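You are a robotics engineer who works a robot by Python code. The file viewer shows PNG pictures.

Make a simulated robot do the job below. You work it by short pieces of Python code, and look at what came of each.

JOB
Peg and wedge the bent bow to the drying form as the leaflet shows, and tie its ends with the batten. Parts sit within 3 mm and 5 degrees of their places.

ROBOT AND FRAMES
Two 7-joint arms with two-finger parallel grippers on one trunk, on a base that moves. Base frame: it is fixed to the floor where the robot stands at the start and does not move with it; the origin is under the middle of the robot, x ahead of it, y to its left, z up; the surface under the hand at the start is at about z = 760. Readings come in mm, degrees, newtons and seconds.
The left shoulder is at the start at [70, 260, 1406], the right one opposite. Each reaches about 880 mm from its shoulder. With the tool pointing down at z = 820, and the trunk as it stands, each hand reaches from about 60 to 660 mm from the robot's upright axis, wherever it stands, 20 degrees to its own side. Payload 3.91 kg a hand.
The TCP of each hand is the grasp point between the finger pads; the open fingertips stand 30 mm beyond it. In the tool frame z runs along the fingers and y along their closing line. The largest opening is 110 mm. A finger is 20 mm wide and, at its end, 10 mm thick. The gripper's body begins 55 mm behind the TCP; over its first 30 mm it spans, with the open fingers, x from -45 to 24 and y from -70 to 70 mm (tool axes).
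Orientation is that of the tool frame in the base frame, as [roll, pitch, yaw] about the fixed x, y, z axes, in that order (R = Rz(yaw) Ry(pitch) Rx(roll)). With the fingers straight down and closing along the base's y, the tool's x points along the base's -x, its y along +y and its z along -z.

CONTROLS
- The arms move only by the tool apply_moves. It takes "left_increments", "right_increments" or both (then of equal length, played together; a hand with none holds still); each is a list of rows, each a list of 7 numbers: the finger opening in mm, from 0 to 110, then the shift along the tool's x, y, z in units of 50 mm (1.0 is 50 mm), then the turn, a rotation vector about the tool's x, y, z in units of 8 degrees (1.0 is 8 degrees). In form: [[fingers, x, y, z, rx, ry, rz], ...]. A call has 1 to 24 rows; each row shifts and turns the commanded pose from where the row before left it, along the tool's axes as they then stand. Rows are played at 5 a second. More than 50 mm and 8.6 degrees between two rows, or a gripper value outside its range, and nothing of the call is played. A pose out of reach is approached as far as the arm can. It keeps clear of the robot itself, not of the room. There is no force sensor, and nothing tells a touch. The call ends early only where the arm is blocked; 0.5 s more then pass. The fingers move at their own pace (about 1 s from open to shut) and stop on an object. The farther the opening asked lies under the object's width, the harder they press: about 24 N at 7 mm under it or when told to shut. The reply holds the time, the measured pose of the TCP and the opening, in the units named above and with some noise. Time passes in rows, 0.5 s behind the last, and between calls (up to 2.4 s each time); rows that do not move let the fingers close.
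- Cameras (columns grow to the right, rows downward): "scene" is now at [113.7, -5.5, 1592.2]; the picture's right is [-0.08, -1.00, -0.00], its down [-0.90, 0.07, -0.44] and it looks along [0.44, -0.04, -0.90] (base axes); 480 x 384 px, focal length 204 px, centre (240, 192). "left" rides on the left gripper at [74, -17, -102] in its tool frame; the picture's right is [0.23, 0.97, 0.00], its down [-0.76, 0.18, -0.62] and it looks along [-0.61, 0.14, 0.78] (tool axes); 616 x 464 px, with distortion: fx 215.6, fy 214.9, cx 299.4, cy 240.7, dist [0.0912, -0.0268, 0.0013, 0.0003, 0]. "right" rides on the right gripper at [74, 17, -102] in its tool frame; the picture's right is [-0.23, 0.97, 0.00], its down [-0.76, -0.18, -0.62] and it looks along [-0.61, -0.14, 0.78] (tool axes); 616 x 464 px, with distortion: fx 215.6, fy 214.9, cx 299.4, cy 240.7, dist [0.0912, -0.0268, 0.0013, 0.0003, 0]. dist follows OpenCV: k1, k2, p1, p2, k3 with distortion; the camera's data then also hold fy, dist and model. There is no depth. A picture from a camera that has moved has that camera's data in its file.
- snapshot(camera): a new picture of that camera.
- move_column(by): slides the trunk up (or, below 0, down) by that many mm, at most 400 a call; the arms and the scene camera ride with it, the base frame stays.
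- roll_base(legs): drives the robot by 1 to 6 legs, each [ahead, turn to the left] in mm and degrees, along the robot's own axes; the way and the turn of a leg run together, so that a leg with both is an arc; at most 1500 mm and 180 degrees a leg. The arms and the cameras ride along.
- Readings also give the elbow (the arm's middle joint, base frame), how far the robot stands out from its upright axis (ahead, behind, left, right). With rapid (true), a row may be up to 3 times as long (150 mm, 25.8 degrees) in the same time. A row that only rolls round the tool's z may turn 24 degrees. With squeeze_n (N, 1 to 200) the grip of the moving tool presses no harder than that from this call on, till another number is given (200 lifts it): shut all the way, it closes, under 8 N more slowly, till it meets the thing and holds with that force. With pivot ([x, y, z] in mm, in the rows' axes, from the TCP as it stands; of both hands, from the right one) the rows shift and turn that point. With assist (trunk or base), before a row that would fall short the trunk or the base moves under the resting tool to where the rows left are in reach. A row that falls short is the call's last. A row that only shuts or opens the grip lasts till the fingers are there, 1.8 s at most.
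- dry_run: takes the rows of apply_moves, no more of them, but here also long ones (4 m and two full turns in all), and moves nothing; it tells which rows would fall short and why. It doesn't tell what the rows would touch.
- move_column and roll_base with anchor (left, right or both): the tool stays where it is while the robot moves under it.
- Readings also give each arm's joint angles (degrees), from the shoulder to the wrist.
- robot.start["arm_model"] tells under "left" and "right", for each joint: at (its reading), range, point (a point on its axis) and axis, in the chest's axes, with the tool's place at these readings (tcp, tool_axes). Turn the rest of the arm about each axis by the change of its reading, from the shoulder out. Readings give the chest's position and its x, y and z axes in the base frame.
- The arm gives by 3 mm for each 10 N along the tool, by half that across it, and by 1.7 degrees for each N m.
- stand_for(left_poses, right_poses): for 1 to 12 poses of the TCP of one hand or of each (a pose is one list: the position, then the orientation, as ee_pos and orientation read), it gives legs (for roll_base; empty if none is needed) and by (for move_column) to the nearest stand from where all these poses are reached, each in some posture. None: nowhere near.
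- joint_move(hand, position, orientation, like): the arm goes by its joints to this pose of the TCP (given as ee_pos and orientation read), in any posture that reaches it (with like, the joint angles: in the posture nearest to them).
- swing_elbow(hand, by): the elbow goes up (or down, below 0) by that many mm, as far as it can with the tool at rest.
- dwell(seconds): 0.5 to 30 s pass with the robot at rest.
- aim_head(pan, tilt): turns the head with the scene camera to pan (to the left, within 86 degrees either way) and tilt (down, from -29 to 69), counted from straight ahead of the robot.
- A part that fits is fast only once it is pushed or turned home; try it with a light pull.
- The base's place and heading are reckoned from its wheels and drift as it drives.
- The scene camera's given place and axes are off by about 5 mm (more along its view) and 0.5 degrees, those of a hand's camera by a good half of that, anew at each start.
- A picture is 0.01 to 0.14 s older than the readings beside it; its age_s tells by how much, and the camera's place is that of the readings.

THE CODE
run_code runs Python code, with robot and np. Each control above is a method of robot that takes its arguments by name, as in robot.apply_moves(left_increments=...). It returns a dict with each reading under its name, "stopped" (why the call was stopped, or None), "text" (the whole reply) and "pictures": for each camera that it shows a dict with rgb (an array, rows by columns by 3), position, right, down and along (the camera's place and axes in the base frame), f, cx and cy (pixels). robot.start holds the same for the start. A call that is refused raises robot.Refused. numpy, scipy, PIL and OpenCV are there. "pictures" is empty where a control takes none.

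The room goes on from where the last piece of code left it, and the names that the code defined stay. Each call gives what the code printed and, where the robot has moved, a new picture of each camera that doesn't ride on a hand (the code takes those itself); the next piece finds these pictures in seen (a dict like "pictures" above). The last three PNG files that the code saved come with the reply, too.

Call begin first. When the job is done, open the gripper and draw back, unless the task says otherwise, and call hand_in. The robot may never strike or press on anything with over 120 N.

Request:
begin()

```text
The code runs in /workdir/runs/start0.
time: 0.0
left_ee_pos: [625.5, 96.1, 1065.2]
left_orientation: [179.9, 0.0, 180.0]
left_gripper_width: 109.9
left_joint angles: [42.5, -12.5, -7.7, 70.6, -9.2, -114.7, 22.5]
left_elbow: [340.7, 173.0, 1155.0]
right_ee_pos: [552.5, -308.6, 1068.6]
right_orientation: [179.9, -0.1, 180.0]
right_gripper_width: 110.3
right_joint angles: [82.9, 37.9, -92.1, 87.1, -83.3, -5.2, 138.9]
right_elbow: [386.5, -467.6, 1367.3]
trunk travel left (down, up): [-916.0, 24.0]
robot x, y, heading: [3.1, -0.3, 0.0]
stands out: [675.0, 284.0, 328.0, 540.0]
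chest position: [-0.9, -0.4, 1405.4]
chest axes: [[1.0, 0.0, -0.0002], [0.0, 1.0, 0.0001], [0.0002, -0.0001, 1.0]]
head pan, tilt: [-4.8, 63.9]
at 0 s; pictures: scene
```

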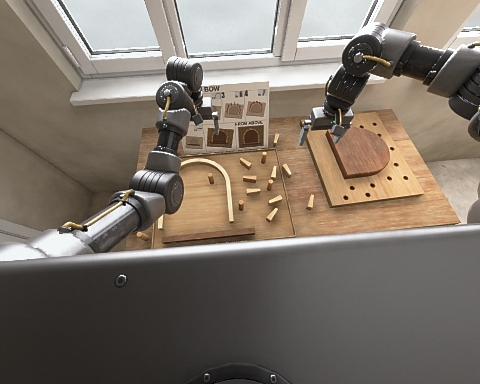

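```python
from PIL import Image
import cv2, json
print(robot.start.keys())
print(robot.start['arm_model'])
def save(p,name,scale=1):
    im=Image.fromarray(p['rgb'])
    if scale!=1: im=im.resize((int(im.width*scale),int(im.height*scale)),Image.LANCZOS)
    im.save(name)
l=robot.snapshot(camera='left'); r=robot.snapshot(camera='right')
print(l['text'])
print({k:v for k,v in l['pictures']['left'].items() if k!='rgb'})
save(l['pictures']['left'],'l.png',2); save(r['pictures']['right'],'r.png',2)
save(robot.start['pictures']['scene'],'s.png',3)
```

```text
dict_keys(['stopped', 'text', 'time', 'left_ee_pos', 'left_orientation', 'left_gripper_width', 'left_joint angles', 'left_elbow', 'right_ee_pos', 'right_orientation', 'right_gripper_width', 'right_joint angles', 'right_elbow', 'trunk travel left (down, up)', 'robot x, y, heading', 'stands out', 'chest position', 'chest axes', 'head pan, tilt', 'pictures', 'arm_model'])
{'left': {'at': [42.54, -12.52, -7.71, 70.58, -9.22, -114.69, 22.52], 'range': [[-66.0, 170.0], [-23.0, 147.0], [-147.0, 147.0], [2.0, 144.0], [-84.0, 84.0], [-115.0, 115.0], [-172.0, 172.0]], 'point': [[69.7, 188.0, 0.1], [69.7, 260.4, 0.0], [144.6, 235.7, -81.6], [341.5, 174.2, -250.6], [559.9, 123.8, -182.9], [625.0, 96.9, -150.5], [625.0, 96.8, -205.5]], 'axis': [[0.0, -1.0, 0.0001], [0.7367, 0.0001, 0.6762], [-0.6601, 0.2169, 0.7192], [-0.2441, -0.9674, 0.0677], [-0.3863, 0.161, 0.9082], [-0.3835, -0.9235, 0.0006], [-0.0006, 0.0009, 1.0]], 'slides': [False, False, False, False, False, False, False], 'tcp': [625.1, 96.7, -340.5], 'tool_axes': [[-1.0, 0.0005, -0.0006], [0.0005, 1.0, -0.0009], [0.0006, -0.0009, -1.0]]}, 'right': {'at': [82.91, 37.91, -92.1, 87.07, -83.28, -5.22, 138.94], 'range': [[-66.0, 170.0], [-23.0, 147.0], [-147.0, 147.0], [2.0, 144.0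], [-84.0, 84.0], [-115.0, 115.0], [-172.0, 172.0]], 'point': [[69.7, -187.6, 0.1], [69.7, -259.9, 0.1], [158.6, -329.7, -10.9], [384.7, -468.0, -40.1], [557.5, -312.8, -70.1], [552.1, -308.2, -147.3], [552.1, -308.2, -202.3]], 'axis': [[0.0, -1.0, 0.0001], [-0.1233, -0.0001, -0.9924], [0.783, -0.6144, -0.0972], [0.1455, 0.029, 0.9889], [0.751, -0.654, -0.0913], [0.6567, 0.7542, -0.0004], [-0.0006, -0.0001, -1.0]], 'slides': [False, False, False, False, False, False, False], 'tcp': [552.0, -308.2, -337.3], 'tool_axes': [[-1.0, -0.0001, 0.0006], [-0.0001, 1.0, -0.0001], [-0.0006, -0.0001, -1.0]]}}
taken
{'position': array([ 552.1,   78.6, 1166.7]), 'right': array([-2.279e-01,  9.737e-01,  5.000e-04]), 'down': array([0.7622, 0.178 , 0.6224]), 'along': array([ 0.6059,  0.1423, -0.7826]), 'f': 215.6, 'cx': 299.4, 'cy': 240.7, 'fy': 214.9, 'dist': array([ 0.0912, -0.0268,  0.0013,  0.0003,  0.    ]), 'model': 'radial', 'age_s': 0.03}
at 0 s; pictures: l.png, r.png, s.png
```

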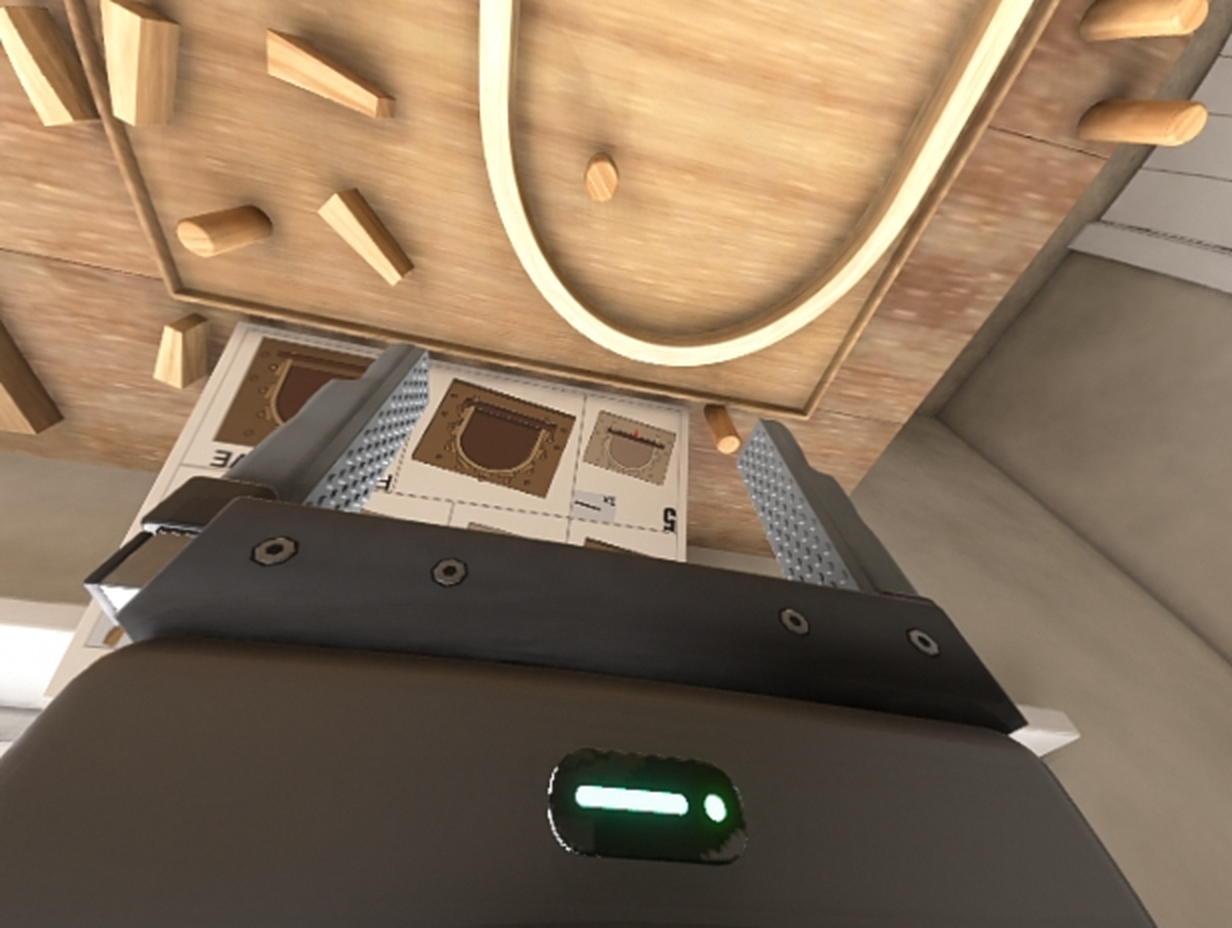

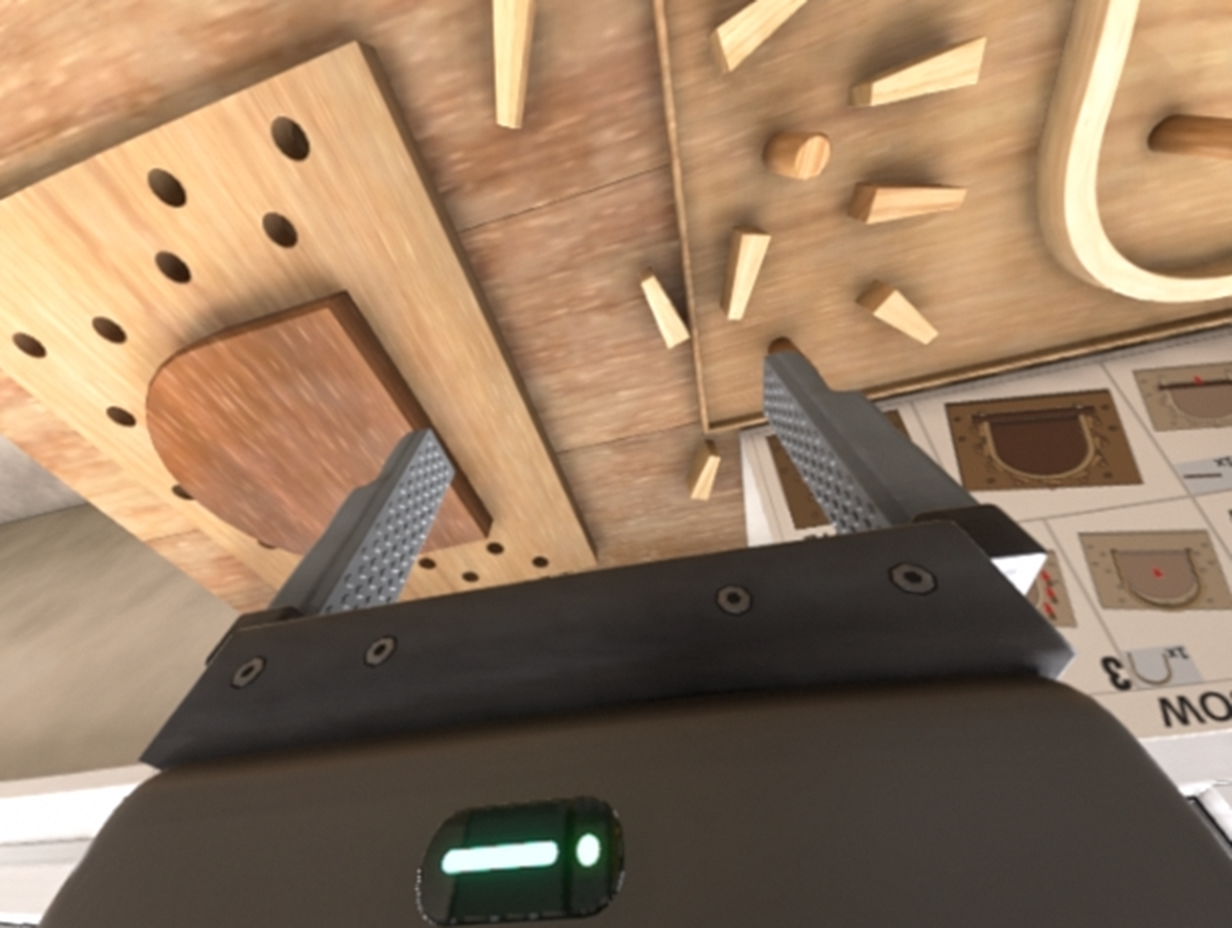

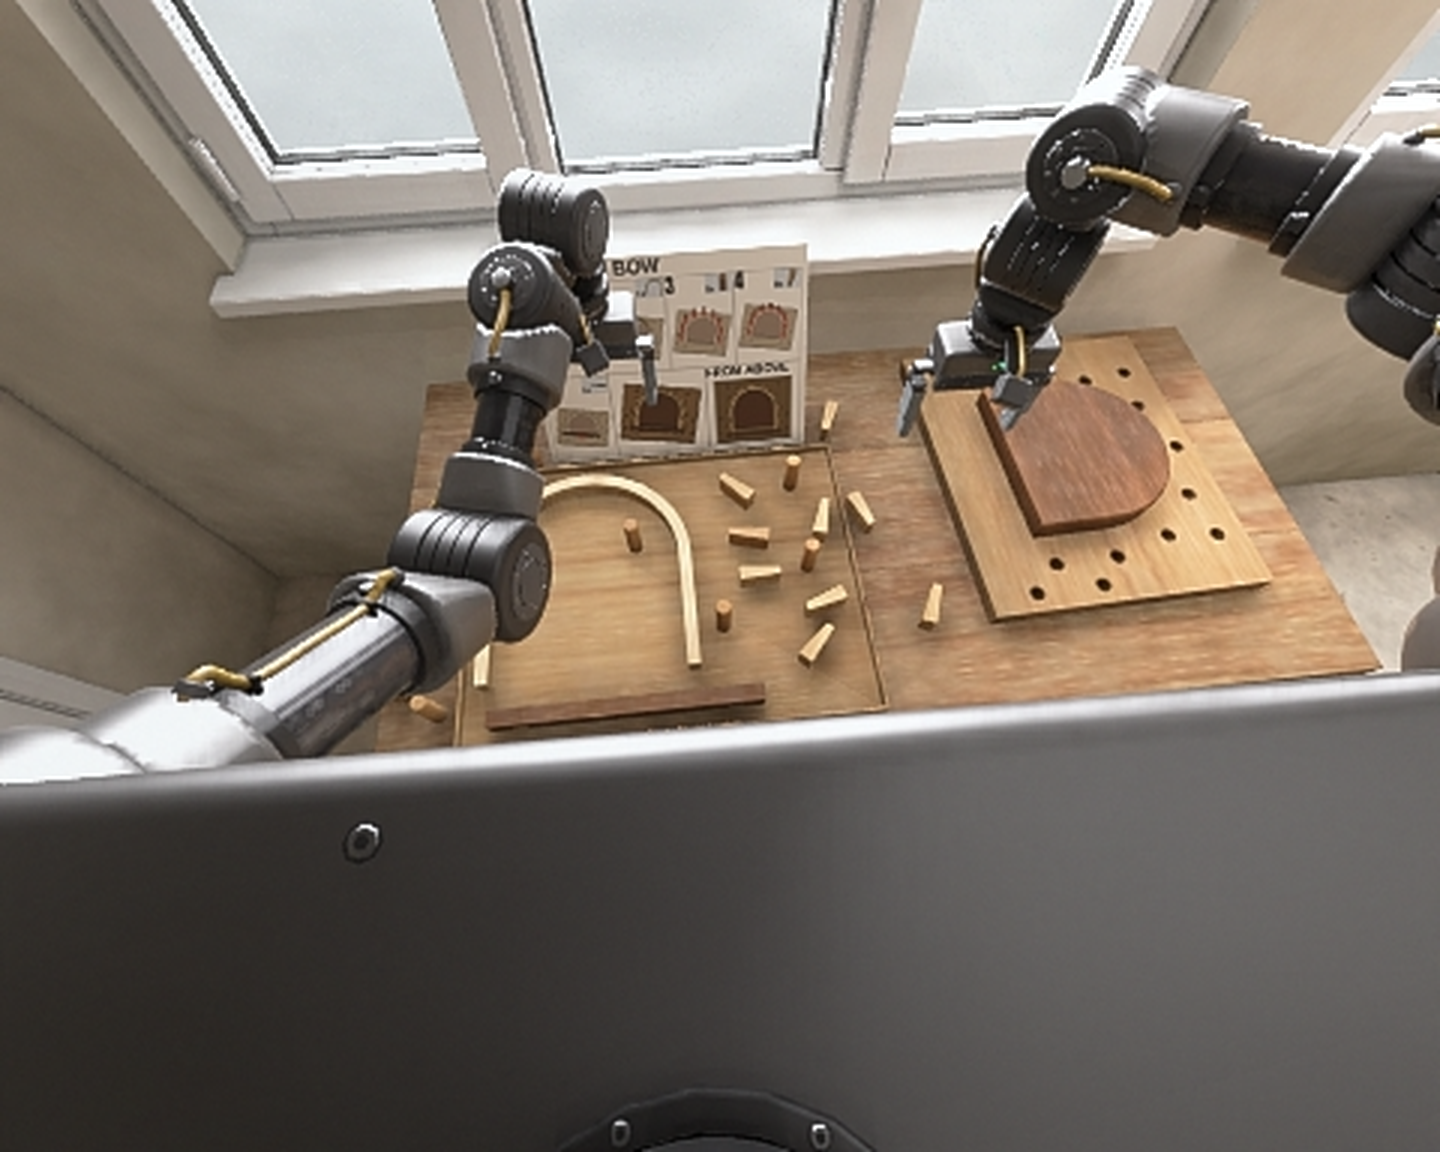

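```python
from scipy.spatial.transform import Rotation as Rot, Slerp
from PIL import ImageDraw
np.set_printoptions(precision=1,suppress=True)
ST=dict(robot.start)
def upd(r):
    for k,v in r.items():
        if k not in('pictures','text'): ST[k]=v
    return r
def RM(o): return Rot.from_euler('xyz',o,degrees=True).as_matrix()
def EU(R): return Rot.from_matrix(R).as_euler('xyz',degrees=True)
def pose(h): return np.array(ST[h+'_ee_pos'],float), RM(ST[h+'_orientation'])
def proj(c,P):
    P=np.atleast_2d(np.array(P,float))-np.array(c['position'])
    z=P@np.array(c['along']); x=P@np.array(c['right'])/z; y=P@np.array(c['down'])/z
    if c.get('dist') is not None:
        k1,k2,p1,p2,k3=c['dist']; r2=x*x+y*y
        s=1+k1*r2+k2*r2**2+k3*r2**3
        x,y=x*s+2*p1*x*y+p2*(r2+2*x*x), y*s+p1*(r2+2*y*y)+2*p2*x*y
        bad=(r2>3.3)
        x=np.where(bad,1e3,x)
    x=np.where(z<=0,1e3,x)
    return np.stack([c['cx']+c['f']*x,c['cy']+c.get('fy',c['f'])*y],-1)
def ray(c,uv):
    uv=np.atleast_2d(np.array(uv,float))
    if c.get('dist') is not None:
        K=np.array([[c['f'],0,c['cx']],[0,c.get('fy',c['f']),c['cy']],[0,0,1]])
        n=cv2.undistortPointsIter(uv.reshape(-1,1,2),K,np.array(c['dist']),None,None,(cv2.TERM_CRITERIA_COUNT|cv2.TERM_CRITERIA_EPS,100,1e-9)).reshape(-1,2)
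    else:
        n=(uv-[c['cx'],c['cy']])/c['f']
    d=n[:,:1]*np.array(c['right'])+n[:,1:]*np.array(c['down'])+np.array(c['along'])
    return d/np.linalg.norm(d,axis=1,keepdims=True)
def onz(c,uv,z):
    d=ray(c,uv); p=np.array(c['position'])
    return p+d*((z-p[2])/d[:,2:3])
def tri(obs):
    A=np.zeros((3,3));b=np.zeros(3)
    for c,uv in obs:
        d=ray(c,uv)[0]; M=np.eye(3)-np.outer(d,d); A+=M; b+=M@np.array(c['position'])
    P=np.linalg.solve(A,b)
    return P,[float(np.linalg.norm(proj(c,P)[0]-uv)) for c,uv in obs]
def ortho(c,x0,x1,y0,y1,z,s=2.0,grid=50,name=None):
    # picture up = +x, picture right = -y
    H=int((x1-x0)*s);W=int((y1-y0)*s)
    X=x1-(np.arange(H)+.5)/s; Y=y1-(np.arange(W)+.5)/s
    XX,YY=np.meshgrid(X,Y,indexing='ij')
    uv=proj(c,np.stack([XX.ravel(),YY.ravel(),np.full(XX.size,z)],-1)).reshape(H,W,2).astype(np.float32)
    im=cv2.remap(c['rgb'],uv[...,0],uv[...,1],cv2.INTER_CUBIC)
    I=Image.fromarray(im)
    if grid:
        d=ImageDraw.Draw(I,'RGBA')
        for x in np.arange(np.ceil(x0/grid)*grid,x1,grid):
            d.line([(0,(x1-x)*s),(W,(x1-x)*s)],fill=(0,90,255,80)); d.text((2,(x1-x)*s),str(int(x)),fill=(0,0,255,255))
        for y in np.arange(np.ceil(y0/grid)*grid,y1,grid):
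            d.line([((y1-y)*s,0),((y1-y)*s,H)],fill=(0,90,255,80)); d.text(((y1-y)*s+2,2),str(int(y)),fill=(0,0,255,255))
    if name: I.save(name)
    return I
PICS={}
def snap(cam,name=None):
    r=robot.snapshot(camera=cam); upd(r); c=r['pictures'][cam]
    if cam in('left','right'):
        c['tcp']=pose(cam); c['hand']=cam
    if name: PICS[name]=c
    return c
print(l.keys())
S0=robot.start['pictures']['scene'];L0=l['pictures']['left'];R0=r['pictures']['right']
PICS.update(S0=S0,L0=L0,R0=R0)
# tray corner, leaflet corners
print(tri([(S0,np.array([829,448])/3),(L0,np.array([176,296])/2),(R0,np.array([706,428])/2)]))
print(onz(S0,np.array([[803,443],[545,462]])/3,760))
print(tri([(S0,np.array([807,245])/3),(L0,np.array([46,694])/2)]))
ortho(S0,200,900,-750,500,760,1.2,name='o.png')
```

```text
dict_keys(['stopped', 'text', 'taken', 'pictures'])
(array([ 741.8, -237.3,  770.1]), [1.1285785694209065, 2.289997878419105, 1.3679940115217273])
[[ 757.2 -200.   760. ]
 [ 754.   233.   760. ]]
(array([ 905.8, -194. , 1019.9]), [0.7913981705156877, 2.4302690453036897])
at 0 s; pictures: o.png
```

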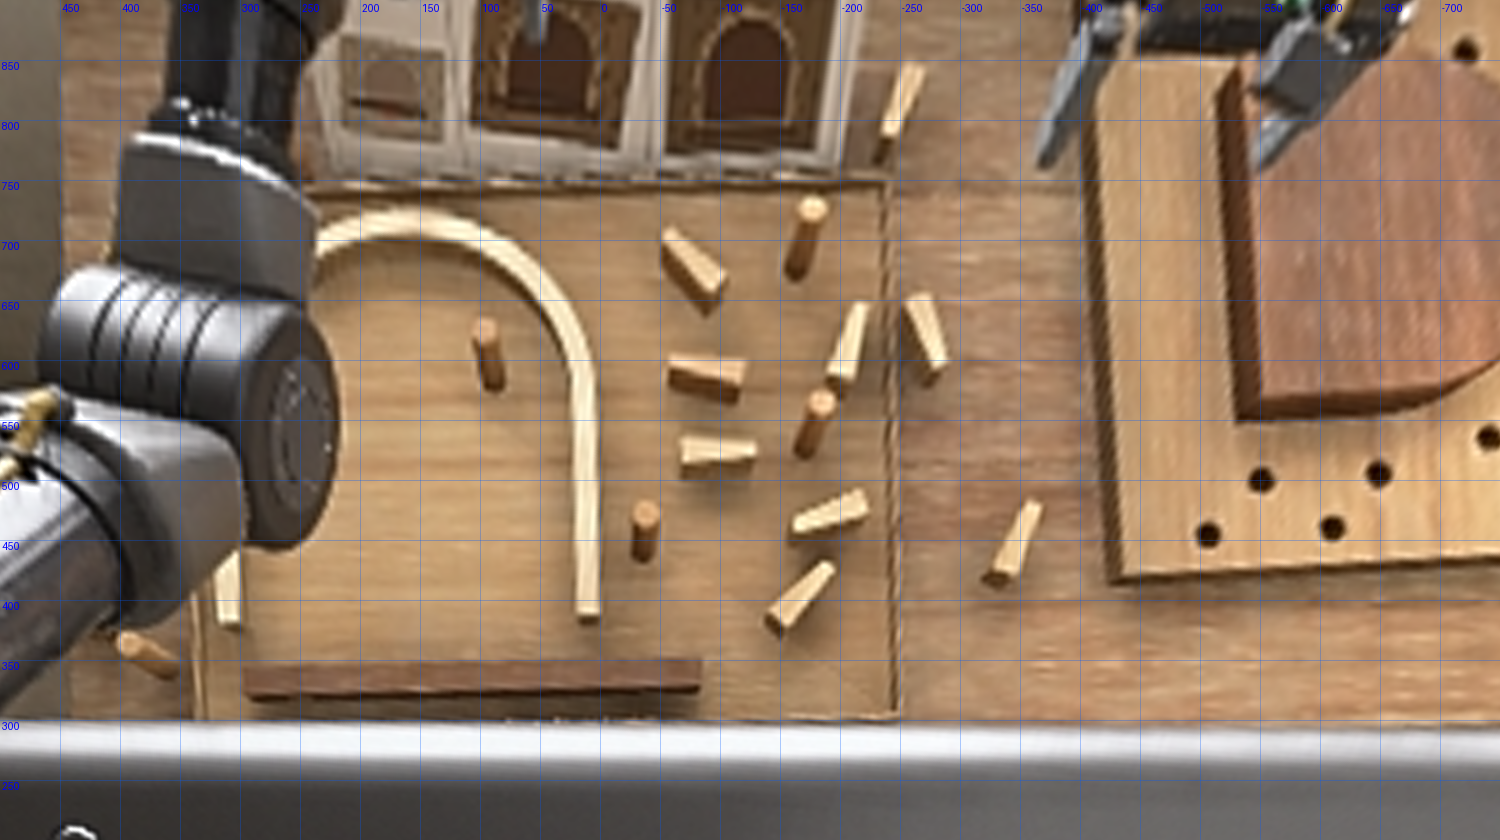

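```python
GR={'left':110.,'right':110.}
def Rdown(yaw=0,tilt=0,side=0):
    # yaw about base z; tilt: fingers lean toward the hand's "forward" (-tool x)
    return Rot.from_euler('z',yaw,degrees=True).as_matrix()@Rot.from_euler('x',side,degrees=True).as_matrix()@Rot.from_euler('y',-tilt,degrees=True).as_matrix()@np.diag([-1.,1,-1])
def rows_to(p0,R0,p1,R1,g,step=30,rstep=7,nmin=1):
    p0=np.array(p0,float);p1=np.array(p1,float)
    rv=Rot.from_matrix(R0.T@R1).as_rotvec(); ang=np.degrees(np.linalg.norm(rv))
    n=int(max(nmin,np.ceil(np.linalg.norm(p1-p0)/step),np.ceil(ang/rstep)))
    rows=[];R=R0.copy()
    for i in range(n):
        d=R.T@((p1-p0)/n)
        rows.append([float(g)]+list(map(float,d/50))+list(map(float,np.degrees(rv/n)/8)))
        R=R@Rot.from_rotvec(rv/n).as_matrix()
    return rows
def play(h,rows,**kw):
    r=None
    for i in range(0,len(rows),24):
        r=upd(robot.apply_moves(**{h+'_increments':rows[i:i+24]},**kw))
        if r['stopped']: print('STOPPED',r['stopped']); break
    return r
def goto(h,p=None,R=None,g=None,step=30,rstep=7,verbose=True,nmin=1,**kw):
    p0,R0=pose(h)
    if p is None:p=p0
    if R is None:R=R0
    if g is not None: GR[h]=g
    r=play(h,rows_to(p0,R0,p,R,GR[h],step,rstep,nmin),**kw)
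    p1,R1=pose(h)
    if verbose: print(h,'at',p1,'err',p1-np.array(p),'ang',np.round(np.degrees(Rot.from_matrix(R1@R.T).as_rotvec()),1),'w',ST[h+'_gripper_width'],'t',ST['time'])
    return r
def dry(h,p,R):
    p0,R0=pose(h)
    rows=rows_to(p0,R0,p,R,GR[h],45,8)
    if len(rows)>24: rows=rows_to(p0,R0,p,R,GR[h],1e4,1e4,24)
    return robot.dry_run(**{h+'_increments':rows})['text']
print(dry('left',[700,60,1040],Rdown(0,45)))
r=goto('left',[700,60,1040],Rdown(0,45))
print(r['text']); print(r['pictures'].keys())
c=snap('left','leaf1'); Image.fromarray(c['rgb'][::-1,::-1]).resize((1232,928),Image.LANCZOS).save('l.png')
```

```text
every row is in reach
left at [ 700.9   58.9 1040.9] err [ 0.9 -1.1  0.9] ang [-0.1  0.1 -0. ] w 109.9 t 1.9
time: 1.9
left_ee_pos: [700.9, 58.9, 1040.9]
left_orientation: [-179.8, 44.9, -179.9]
left_gripper_width: 109.9
left_joint angles: [40.0, 3.1, -45.1, 76.0, 3.6, -70.2, 41.9]
left_elbow: [330.0, 264.3, 1129.6]
right_ee_pos: [552.8, -308.9, 1068.2]
right_orientation: [179.9, -0.1, 180.0]
right_gripper_width: 110.3
right_joint angles: [82.9, 37.9, -92.1, 87.0, -83.2, -5.2, 138.9]
right_elbow: [384.3, -469.0, 1365.9]
left joints allow a turn about the tool's z of: [350.0, -90.0]
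trunk travel left (down, up): [-916.0, 24.0]
robot x, y, heading: [3.1, -0.3, 0.0]
stands out: [728.0, 284.0, 336.0, 540.0]
chest position: [-0.8, -0.6, 1405.4]
chest axes: [[1.0, 0.0, -0.0003], [0.0, 1.0, 0.0003], [0.0003, -0.0003, 1.0]]
head pan, tilt: [-4.8, 63.9]
dict_keys([])
at 2 s; pictures: scene, l.png
```

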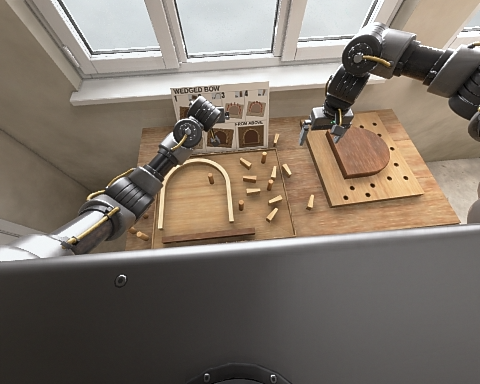

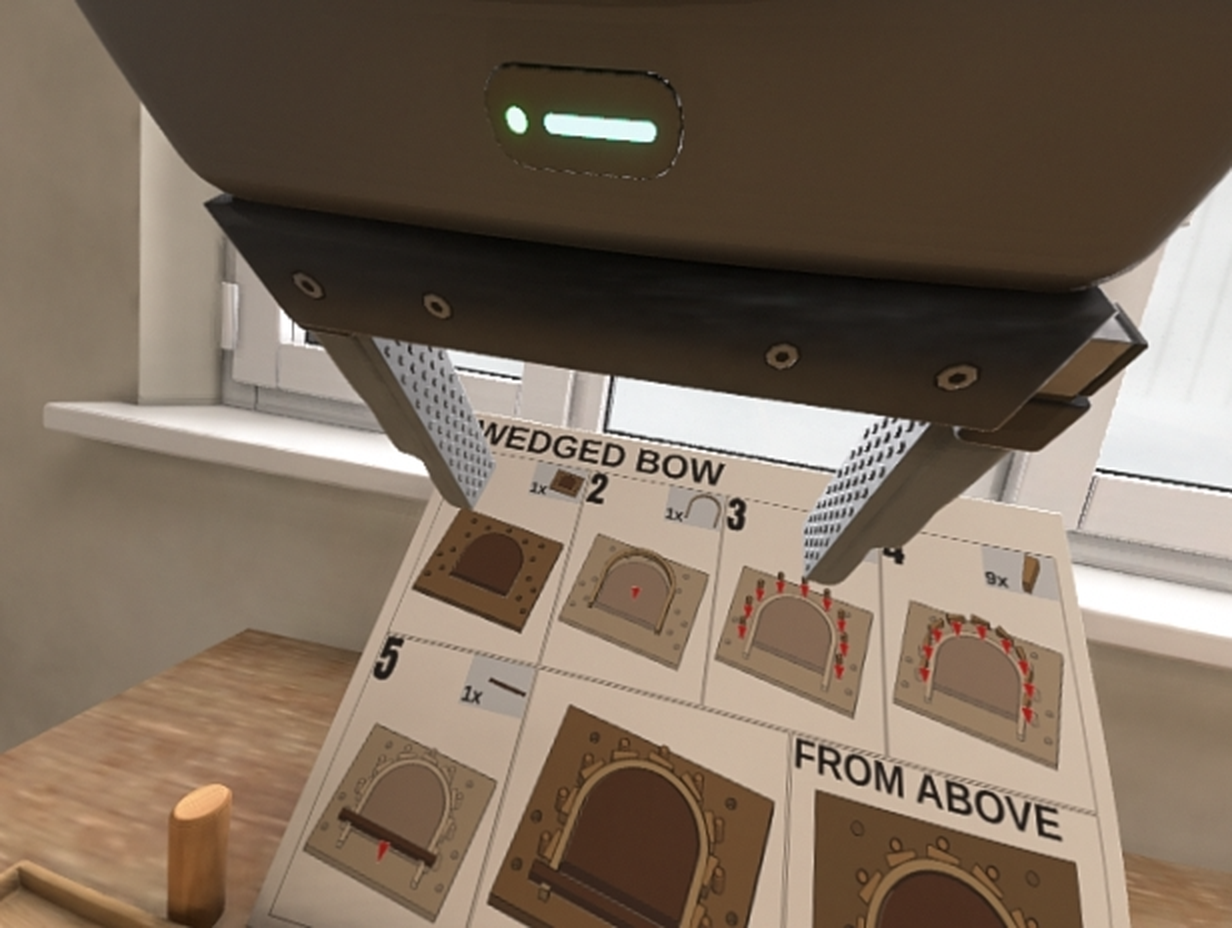

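```python
def fl(u,v,s=2): return np.array([615.5-u/s,463.5-v/s])  # from flipped, scaled view
def nf(u,v,s=2): return np.array([u/s-.5,v/s-.5])
c=PICS['leaf1']
print('top right',tri([(S0,nf(807,245,3)),(L0,nf(46,694)),(c,fl(1061,514))]))
print('5 digit',tri([(L0,nf(670,518)),(c,fl(388,658))]))
print('main pic TL',tri([(L0,nf(546,497)),(c,fl(571,705)),(R0,nf(1142,484))]))
print('5 pic TL',tri([(L0,nf(664,486)),(c,fl(379,724))]))
print('3 digit / 2',tri([(R0,nf(1114,672)),(c,fl(596,488))]))
```

```text
top right (array([ 900.5, -190.4, 1024.4]), [0.46957066228973754, 2.243572916224304, 1.1245052583839756])
5 digit (array([808.5, 204.4, 872.4]), [1.1347458438431295, 2.2246893199759588])
main pic TL (array([809. ,  87.2, 873.5]), [1.576713353734771, 1.6122701575472298, 0.9982323574101644])
5 pic TL (array([801.7, 200.4, 834.9]), [1.3940268549386008, 3.0817269197807806])
3 digit / 2 (array([1053.9,  137.9,  927.3]), [11.95221377168757, 7.1065540318644675])
at 2 s; pictures: none, as the robot has not moved
```

```python
CAM={'left':np.array([74,-17,-102.]),'right':np.array([74,17,-102.])}
def camto(h,cp,R,**kw): return goto(h,np.array(cp,float)-R@CAM[h],R,**kw)
LO=np.array([752,0,760.]); LU=np.array([0.492,0,0.8706]); LR=np.array([0,-1.,0])
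def leaf(c,y0,y1,u0,u1,s=6,name=None):
    H=int((u1-u0)*s);W=int((y1-y0)*s)
    U=u1-(np.arange(H)+.5)/s; Y=y1-(np.arange(W)+.5)/s
    UU,YY=np.meshgrid(U,Y,indexing='ij')
    P=LO+UU.reshape(-1,1)*LU+YY.reshape(-1,1)*np.array([0,1,0])
    uv=proj(c,P).reshape(H,W,2).astype(np.float32)
    I=Image.fromarray(cv2.remap(c['rgb'],uv[...,0],uv[...,1],cv2.INTER_LANCZOS4))
    if name:I.save(name)
    return I
R=Rdown(0,50)
for i,y in enumerate([150,40,-100]):
    camto('left',[638,y,915],R)
    c=snap('left','lo%d'%i)
    leaf(c,y-100,y+90,0,170,6,'a%d.png'%i)
```

```text
left at [763.  167.8 905.4] err [-0.7  0.8 -0.7] ang [-0.2 -0.  -0.1] w 109.9 t 4.0
left at [762.1  73.2 906.6] err [-1.6 16.2  0.5] ang [ 0.1 -0.1 -0.1] w 109.9 t 5.4
left at [761.4  71.8 905.2] err [ -2.3 154.8  -0.9] ang [ 0.3 -0.   0.2] w 109.9 t 6.0
at 6 s; pictures: scene, a0.png, a1.png, a2.png
```

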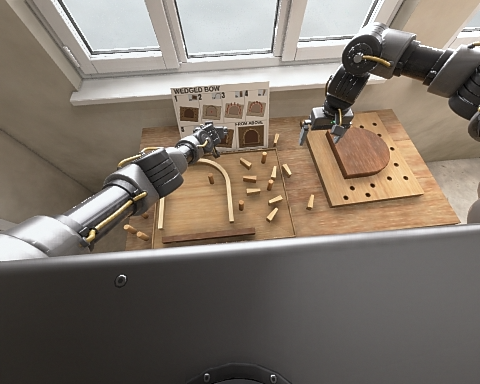

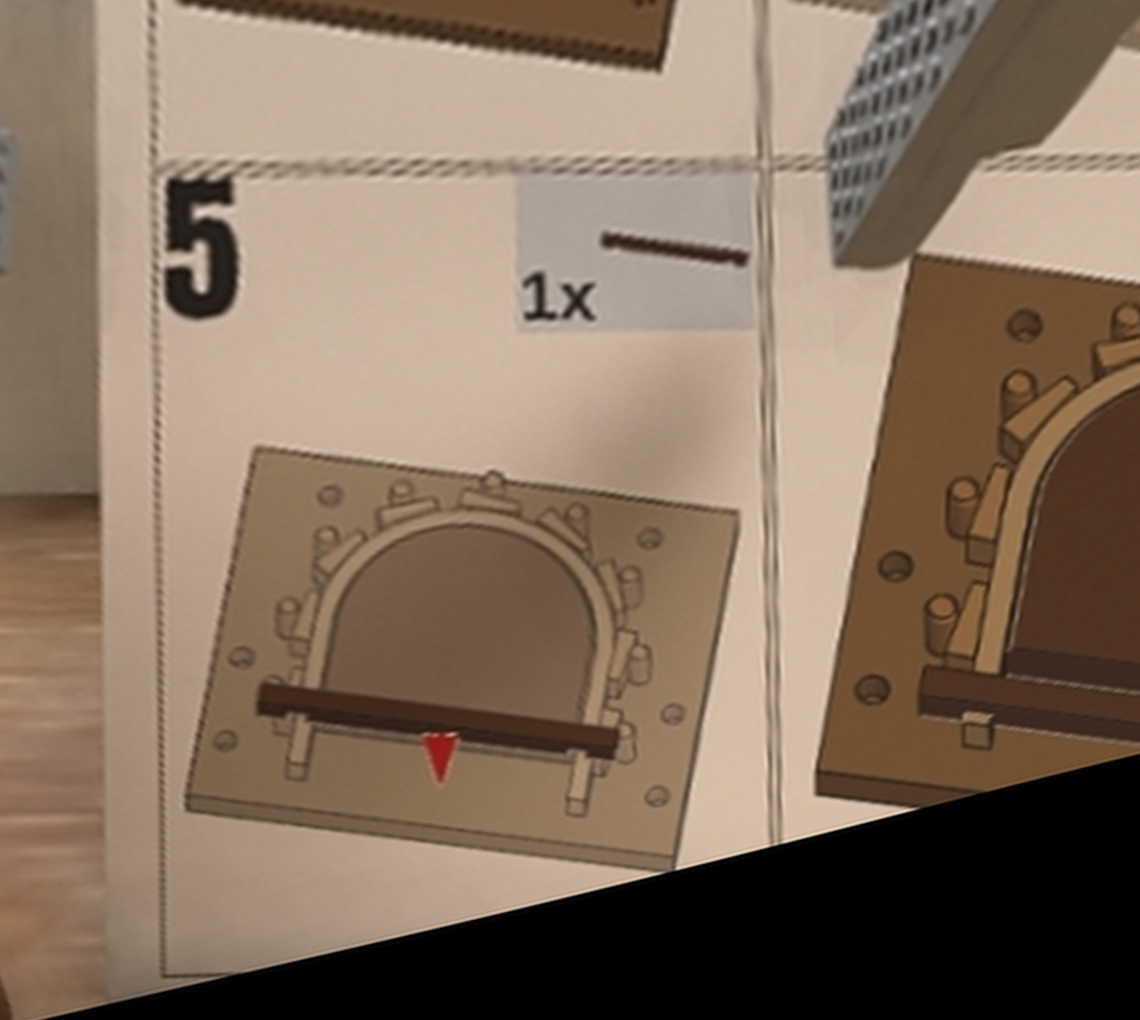

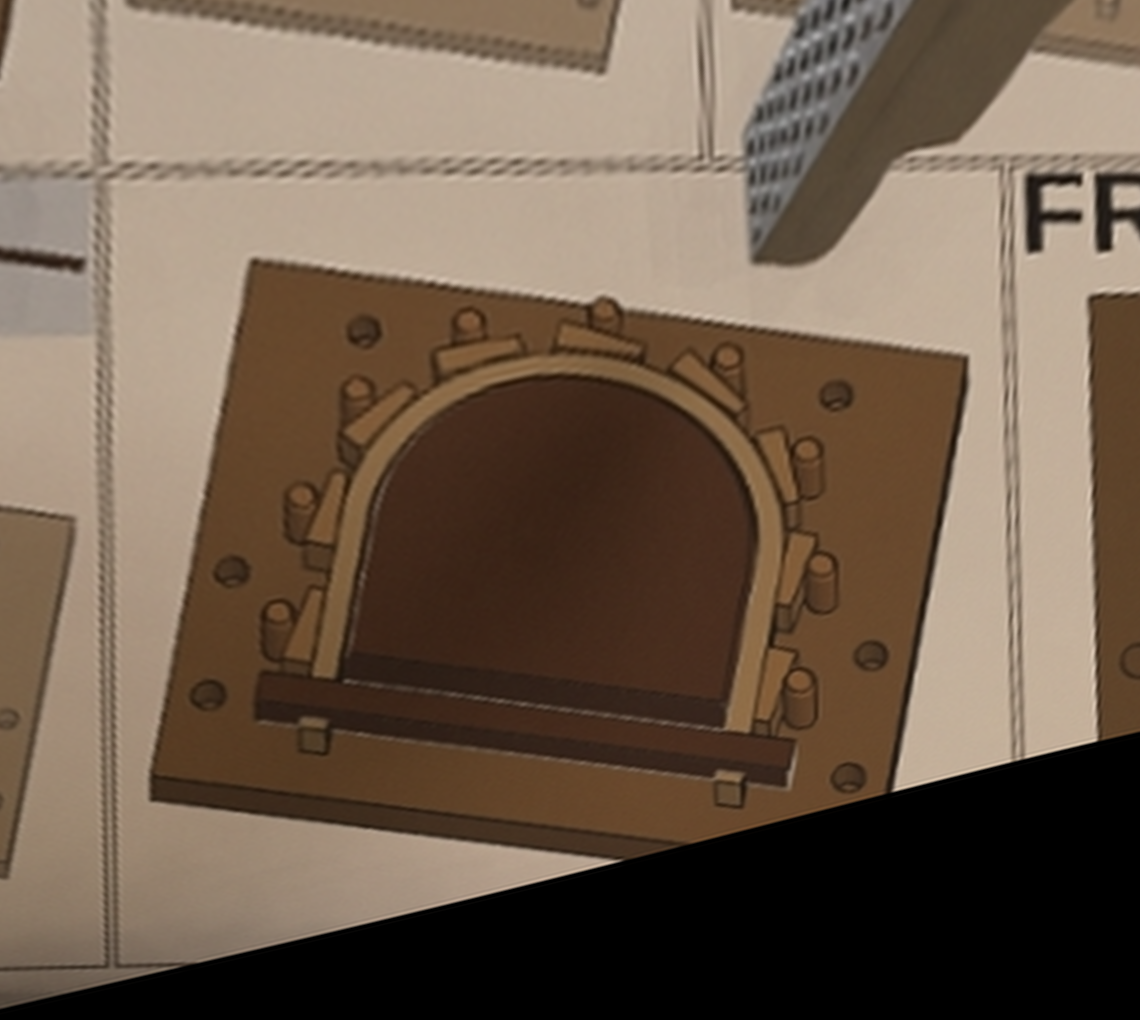

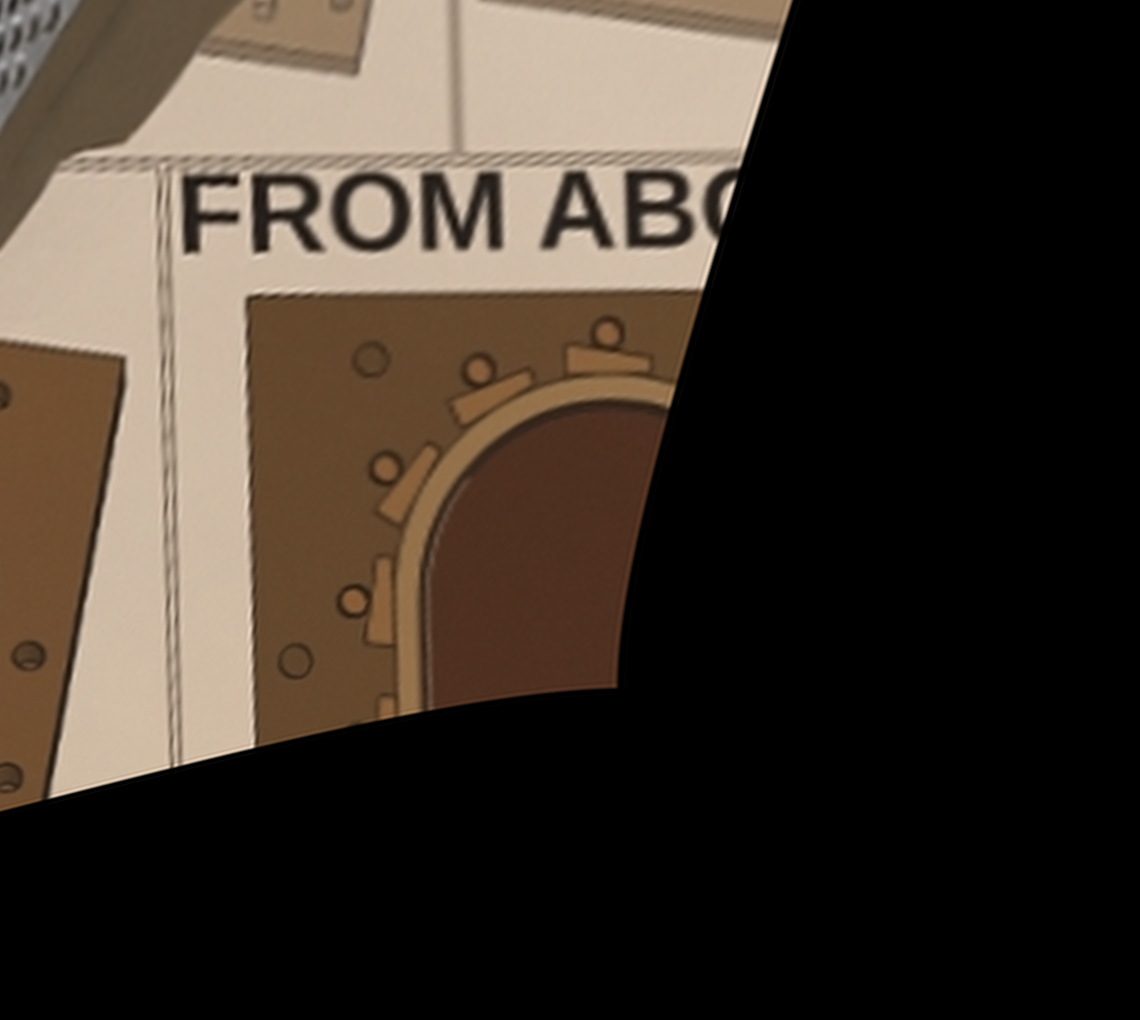

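```python
print(ST['left_joint angles'],ST['left_elbow'])
r=goto('left',[620,150,1000],Rdown(0,30))
print(dry('left',[450,100,1050],Rdown(0,-5)))
print(dry('right',[450,-250,1068],Rdown(0,-10)))
print(dry('right',[450,-250,1068],Rdown(120,0)))
print(dry('right',[450,-250,1068],Rdown(-120,0)))
```

```text
[52.2, -9.3, -67.3, 16.2, 1.8, -25.9, 66.7] [370.2, 173.8, 1189.0]
left at [ 620.9  149.4 1001.5] err [ 0.9 -0.6  1.5] ang [-0.2 -0.3 -0.4] w 109.9 t 8.1
left hand would fall short: row 5 (row 5: joint 5, 7 at its end (1 is at the shoulder); short by 33.0 mm and 6.0 degrees; another posture of the arm reaches the last pose; with assist the robot looks for a place from which the rows are in reach)
every row is in reach
every row is in reach
right hand would fall short: row 4, 5, 6, 7, 8, 9, 10, 11, 12, 13, 14, 15 (row 4: joint 5, 7 at its end (1 is at the shoulder); short by 6.0 mm and 4.0 degrees; another posture of the arm reaches the last pose; with assist the robot looks for a place from which the rows are in reach)
at 8 s; pictures: scene
```

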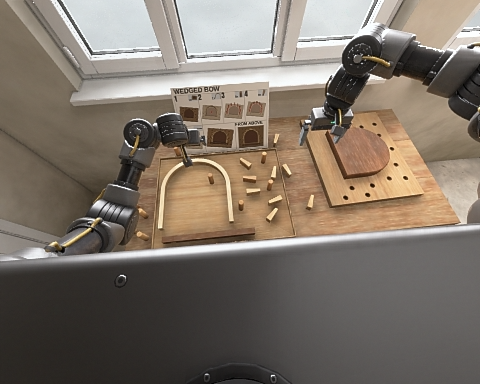

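```python
r=goto('right',[480,-250,1068],Rdown(150,0))
print(r['text'])
c=snap('right','back'); Image.fromarray(c['rgb'][::-1,::-1]).resize((1232,928),Image.LANCZOS).save('r.png')
```

```text
right at [ 480.7 -249.  1067.8] err [ 0.7  1.  -0.2] ang [-0.  -0.2  0.2] w 110.3 t 13.0
time: 13.0
left_ee_pos: [619.8, 148.3, 1000.9]
left_orientation: [-179.9, 30.2, 179.9]
left_gripper_width: 109.9
left_joint angles: [32.3, 7.3, -20.2, 86.2, -60.8, -81.1, 80.5]
left_elbow: [297.9, 299.9, 1102.9]
right_ee_pos: [480.7, -249.0, 1067.8]
right_orientation: [-179.9, -0.2, -29.8]
right_gripper_width: 110.3
right_joint angles: [98.2, 33.3, -119.1, 110.4, -64.5, -2.2, 14.7]
right_elbow: [399.1, -445.9, 1438.3]
right joints allow a turn about the tool's z of: [160.0, -190.0]
trunk travel left (down, up): [-916.0, 24.0]
robot x, y, heading: [3.1, -0.3, 0.0]
stands out: [644.0, 284.0, 365.0, 522.0]
chest position: [1.2, 0.1, 1403.4]
chest axes: [[1.0, 0.0, -0.0002], [0.0, 1.0, 0.0], [0.0002, 0.0, 1.0]]
head pan, tilt: [-4.8, 63.9]
at 13 s; pictures: scene, r.png
```

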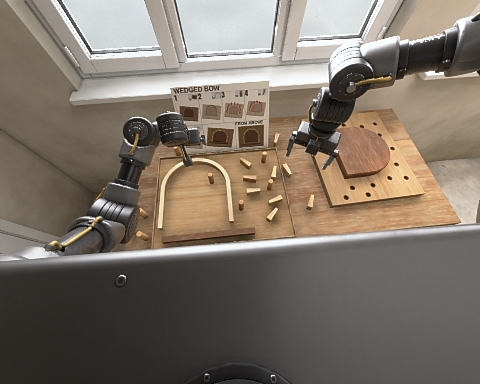

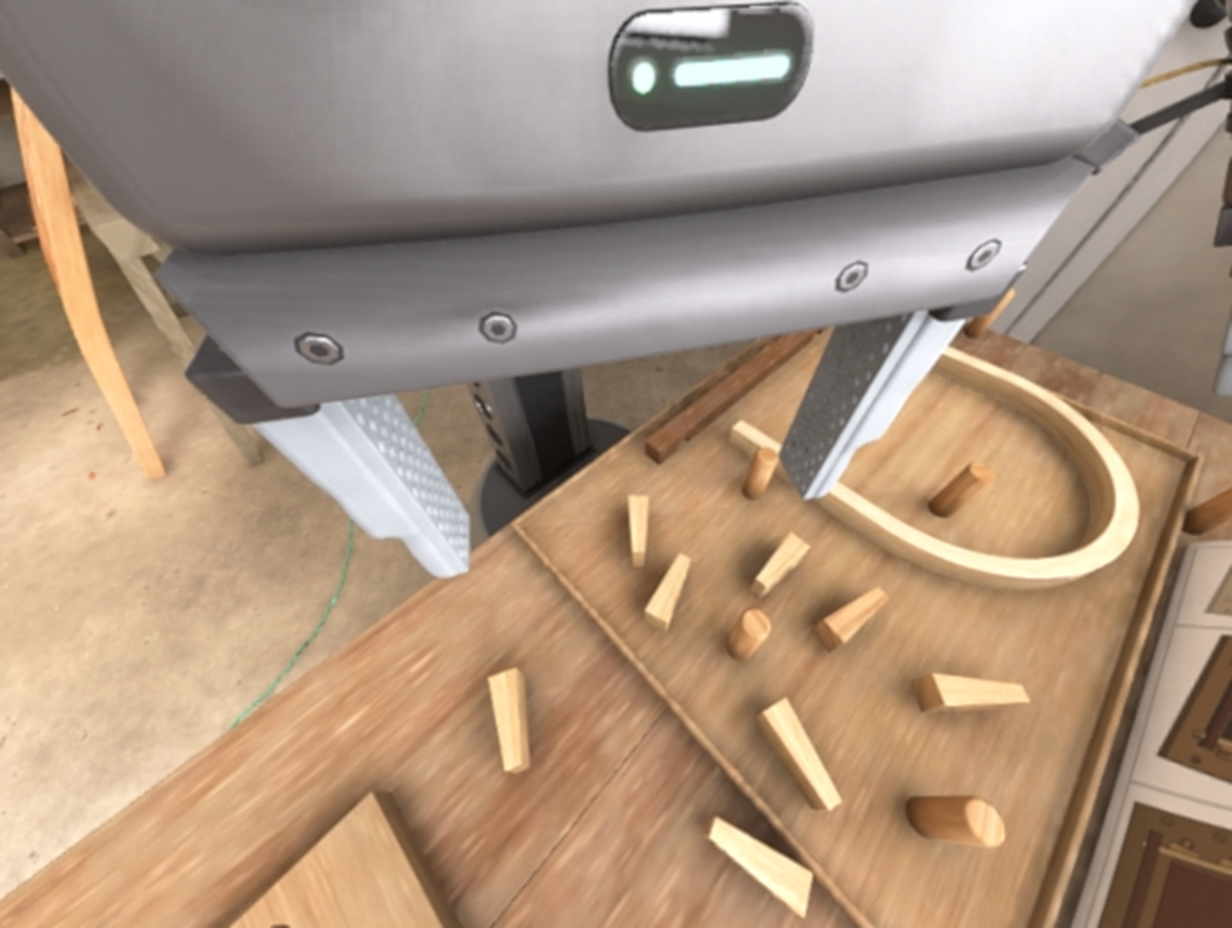

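```python
goto('right',[520,-330,1068],Rdown(40,0))
r=upd(robot.move_column(by=-130,anchor='both')); print(r['text'])
R=Rdown(0,52)
for p in [[700,70,1020],[700,-30,1020],[700,-130,1020],[636,-115,895]]:
    print(p,dry('left',np.array(p)-R@CAM['left'],R))
    print(p,dry('right',np.array(p)-R@CAM['right'],R))
```

```text
right at [ 517.4 -330.8 1068.1] err [-2.6 -0.8  0.1] ang [ 0.2  0.1 -0.4] w 110.3 t 16.6
time: 18.5
left_ee_pos: [620.4, 147.9, 1001.1]
left_orientation: [-179.9, 30.2, 179.9]
left_gripper_width: 109.9
left_joint angles: [32.9, -12.1, 9.1, 92.9, -73.4, -102.7, 64.1]
left_elbow: [298.5, 185.9, 1032.9]
left hand out of reach, approached as far as the arm can: row 1
right_ee_pos: [517.6, -330.6, 1068.6]
right_orientation: [179.9, 0.1, -140.1]
right_gripper_width: 110.3
right_joint angles: [102.7, 43.4, -109.5, 102.3, -77.6, 6.7, 108.3]
right_elbow: [361.1, -499.8, 1381.3]
trunk travel left (down, up): [-834.0, 106.0]
robot x, y, heading: [3.1, -0.3, 0.0]
stands out: [645.0, 284.0, 328.0, 577.0]
chest position: [0.3, -0.2, 1326.1]
chest axes: [[1.0, 0.0, -0.0001], [0.0, 1.0, 0.0001], [0.0001, -0.0001, 1.0]]
head pan, tilt: [-4.8, 63.9]
[700, 70, 1020] every row is in reach
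[700, 70, 1020] right hand would fall short: row 12 (row 12: the arm is stretched; short by 27.0 mm and 4.0 degrees; the last pose is in reach with the trunk moved by -100.0 mm; with assist the robot looks for a place from which the rows are in reach)
[700, -30, 1020] every row is in reach
[700, -30, 1020] every row is in reach
[700, -130, 1020] left hand would fall short: row 7, 8 (row 7: joint 2 at its end (1 is at the shoulder); short by 17.0 mm and 1.0 degrees; no clear posture reaches the last pose from here; it does with the base 100.0 mm ahead and 0.0 to the left and the trunk moved by -150.0; with assist the robot looks for a place from which the rows are in reach)
[700, -130, 1020] every row is in reach
[636, -115, 895] left hand would fall short: row 7 (row 7: the arm is stretched; short by 40.0 mm and 3.0 degrees; the last pose is in reach with the trunk moved by -100.0 mm; with assist the robot looks for a place from which the rows are in reach)
[636, -115, 895] every row is in reach
at 18 s; pictures: scene
```

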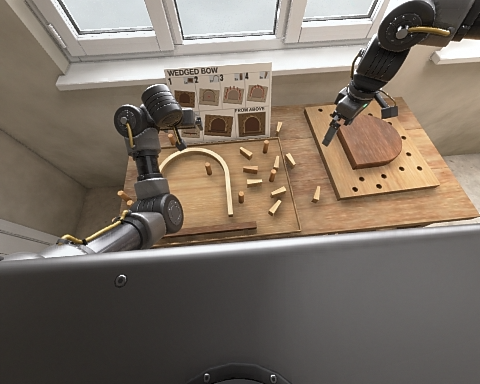

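```python
def play(h,rows,**kw):
    r=None
    for i in range(0,len(rows),24):
        r=upd(robot.apply_moves(**{h+'_increments':rows[i:i+24]},**kw))
        odd=[l for l in r['text'].split('\n') if 'reach' in l or 'short' in l or 'block' in l]
        if odd: print('NOTE',odd)
        if r['stopped']: print('STOPPED',r['stopped'])
        if odd or r['stopped']: r['bad']=True; break
    return r
R=Rdown(0,52)
goto('left',[720,150,1030],R)
for i,y in enumerate([125,60,-30]):
    camto('left',[698,y,1022],R)
    c=snap('left','up%d'%i)
    leaf(c,y-100,y+110,130,300,6,'a%d.png'%i)
```

```text
left at [ 718.7  150.2 1029.3] err [-1.3  0.2 -0.7] ang [-0.1  0.  -0.1] w 109.9 t 19.9
left at [ 825.7  142.1 1015.2] err [ 1.8  0.1 -2.3] ang [0.1 0.1 0.1] w 109.9 t 21.2
left at [ 822.7   77.1 1019.9] err [-1.2  0.1  2.4] ang [ 0.1  0.1 -0.1] w 109.9 t 22.3
left at [ 824.3  -11.9 1017.5] err [ 0.4  1.1 -0. ] ang [-0.1  0.1 -0.1] w 109.9 t 24.4
at 24 s; pictures: scene, a0.png, a1.png, a2.png
```

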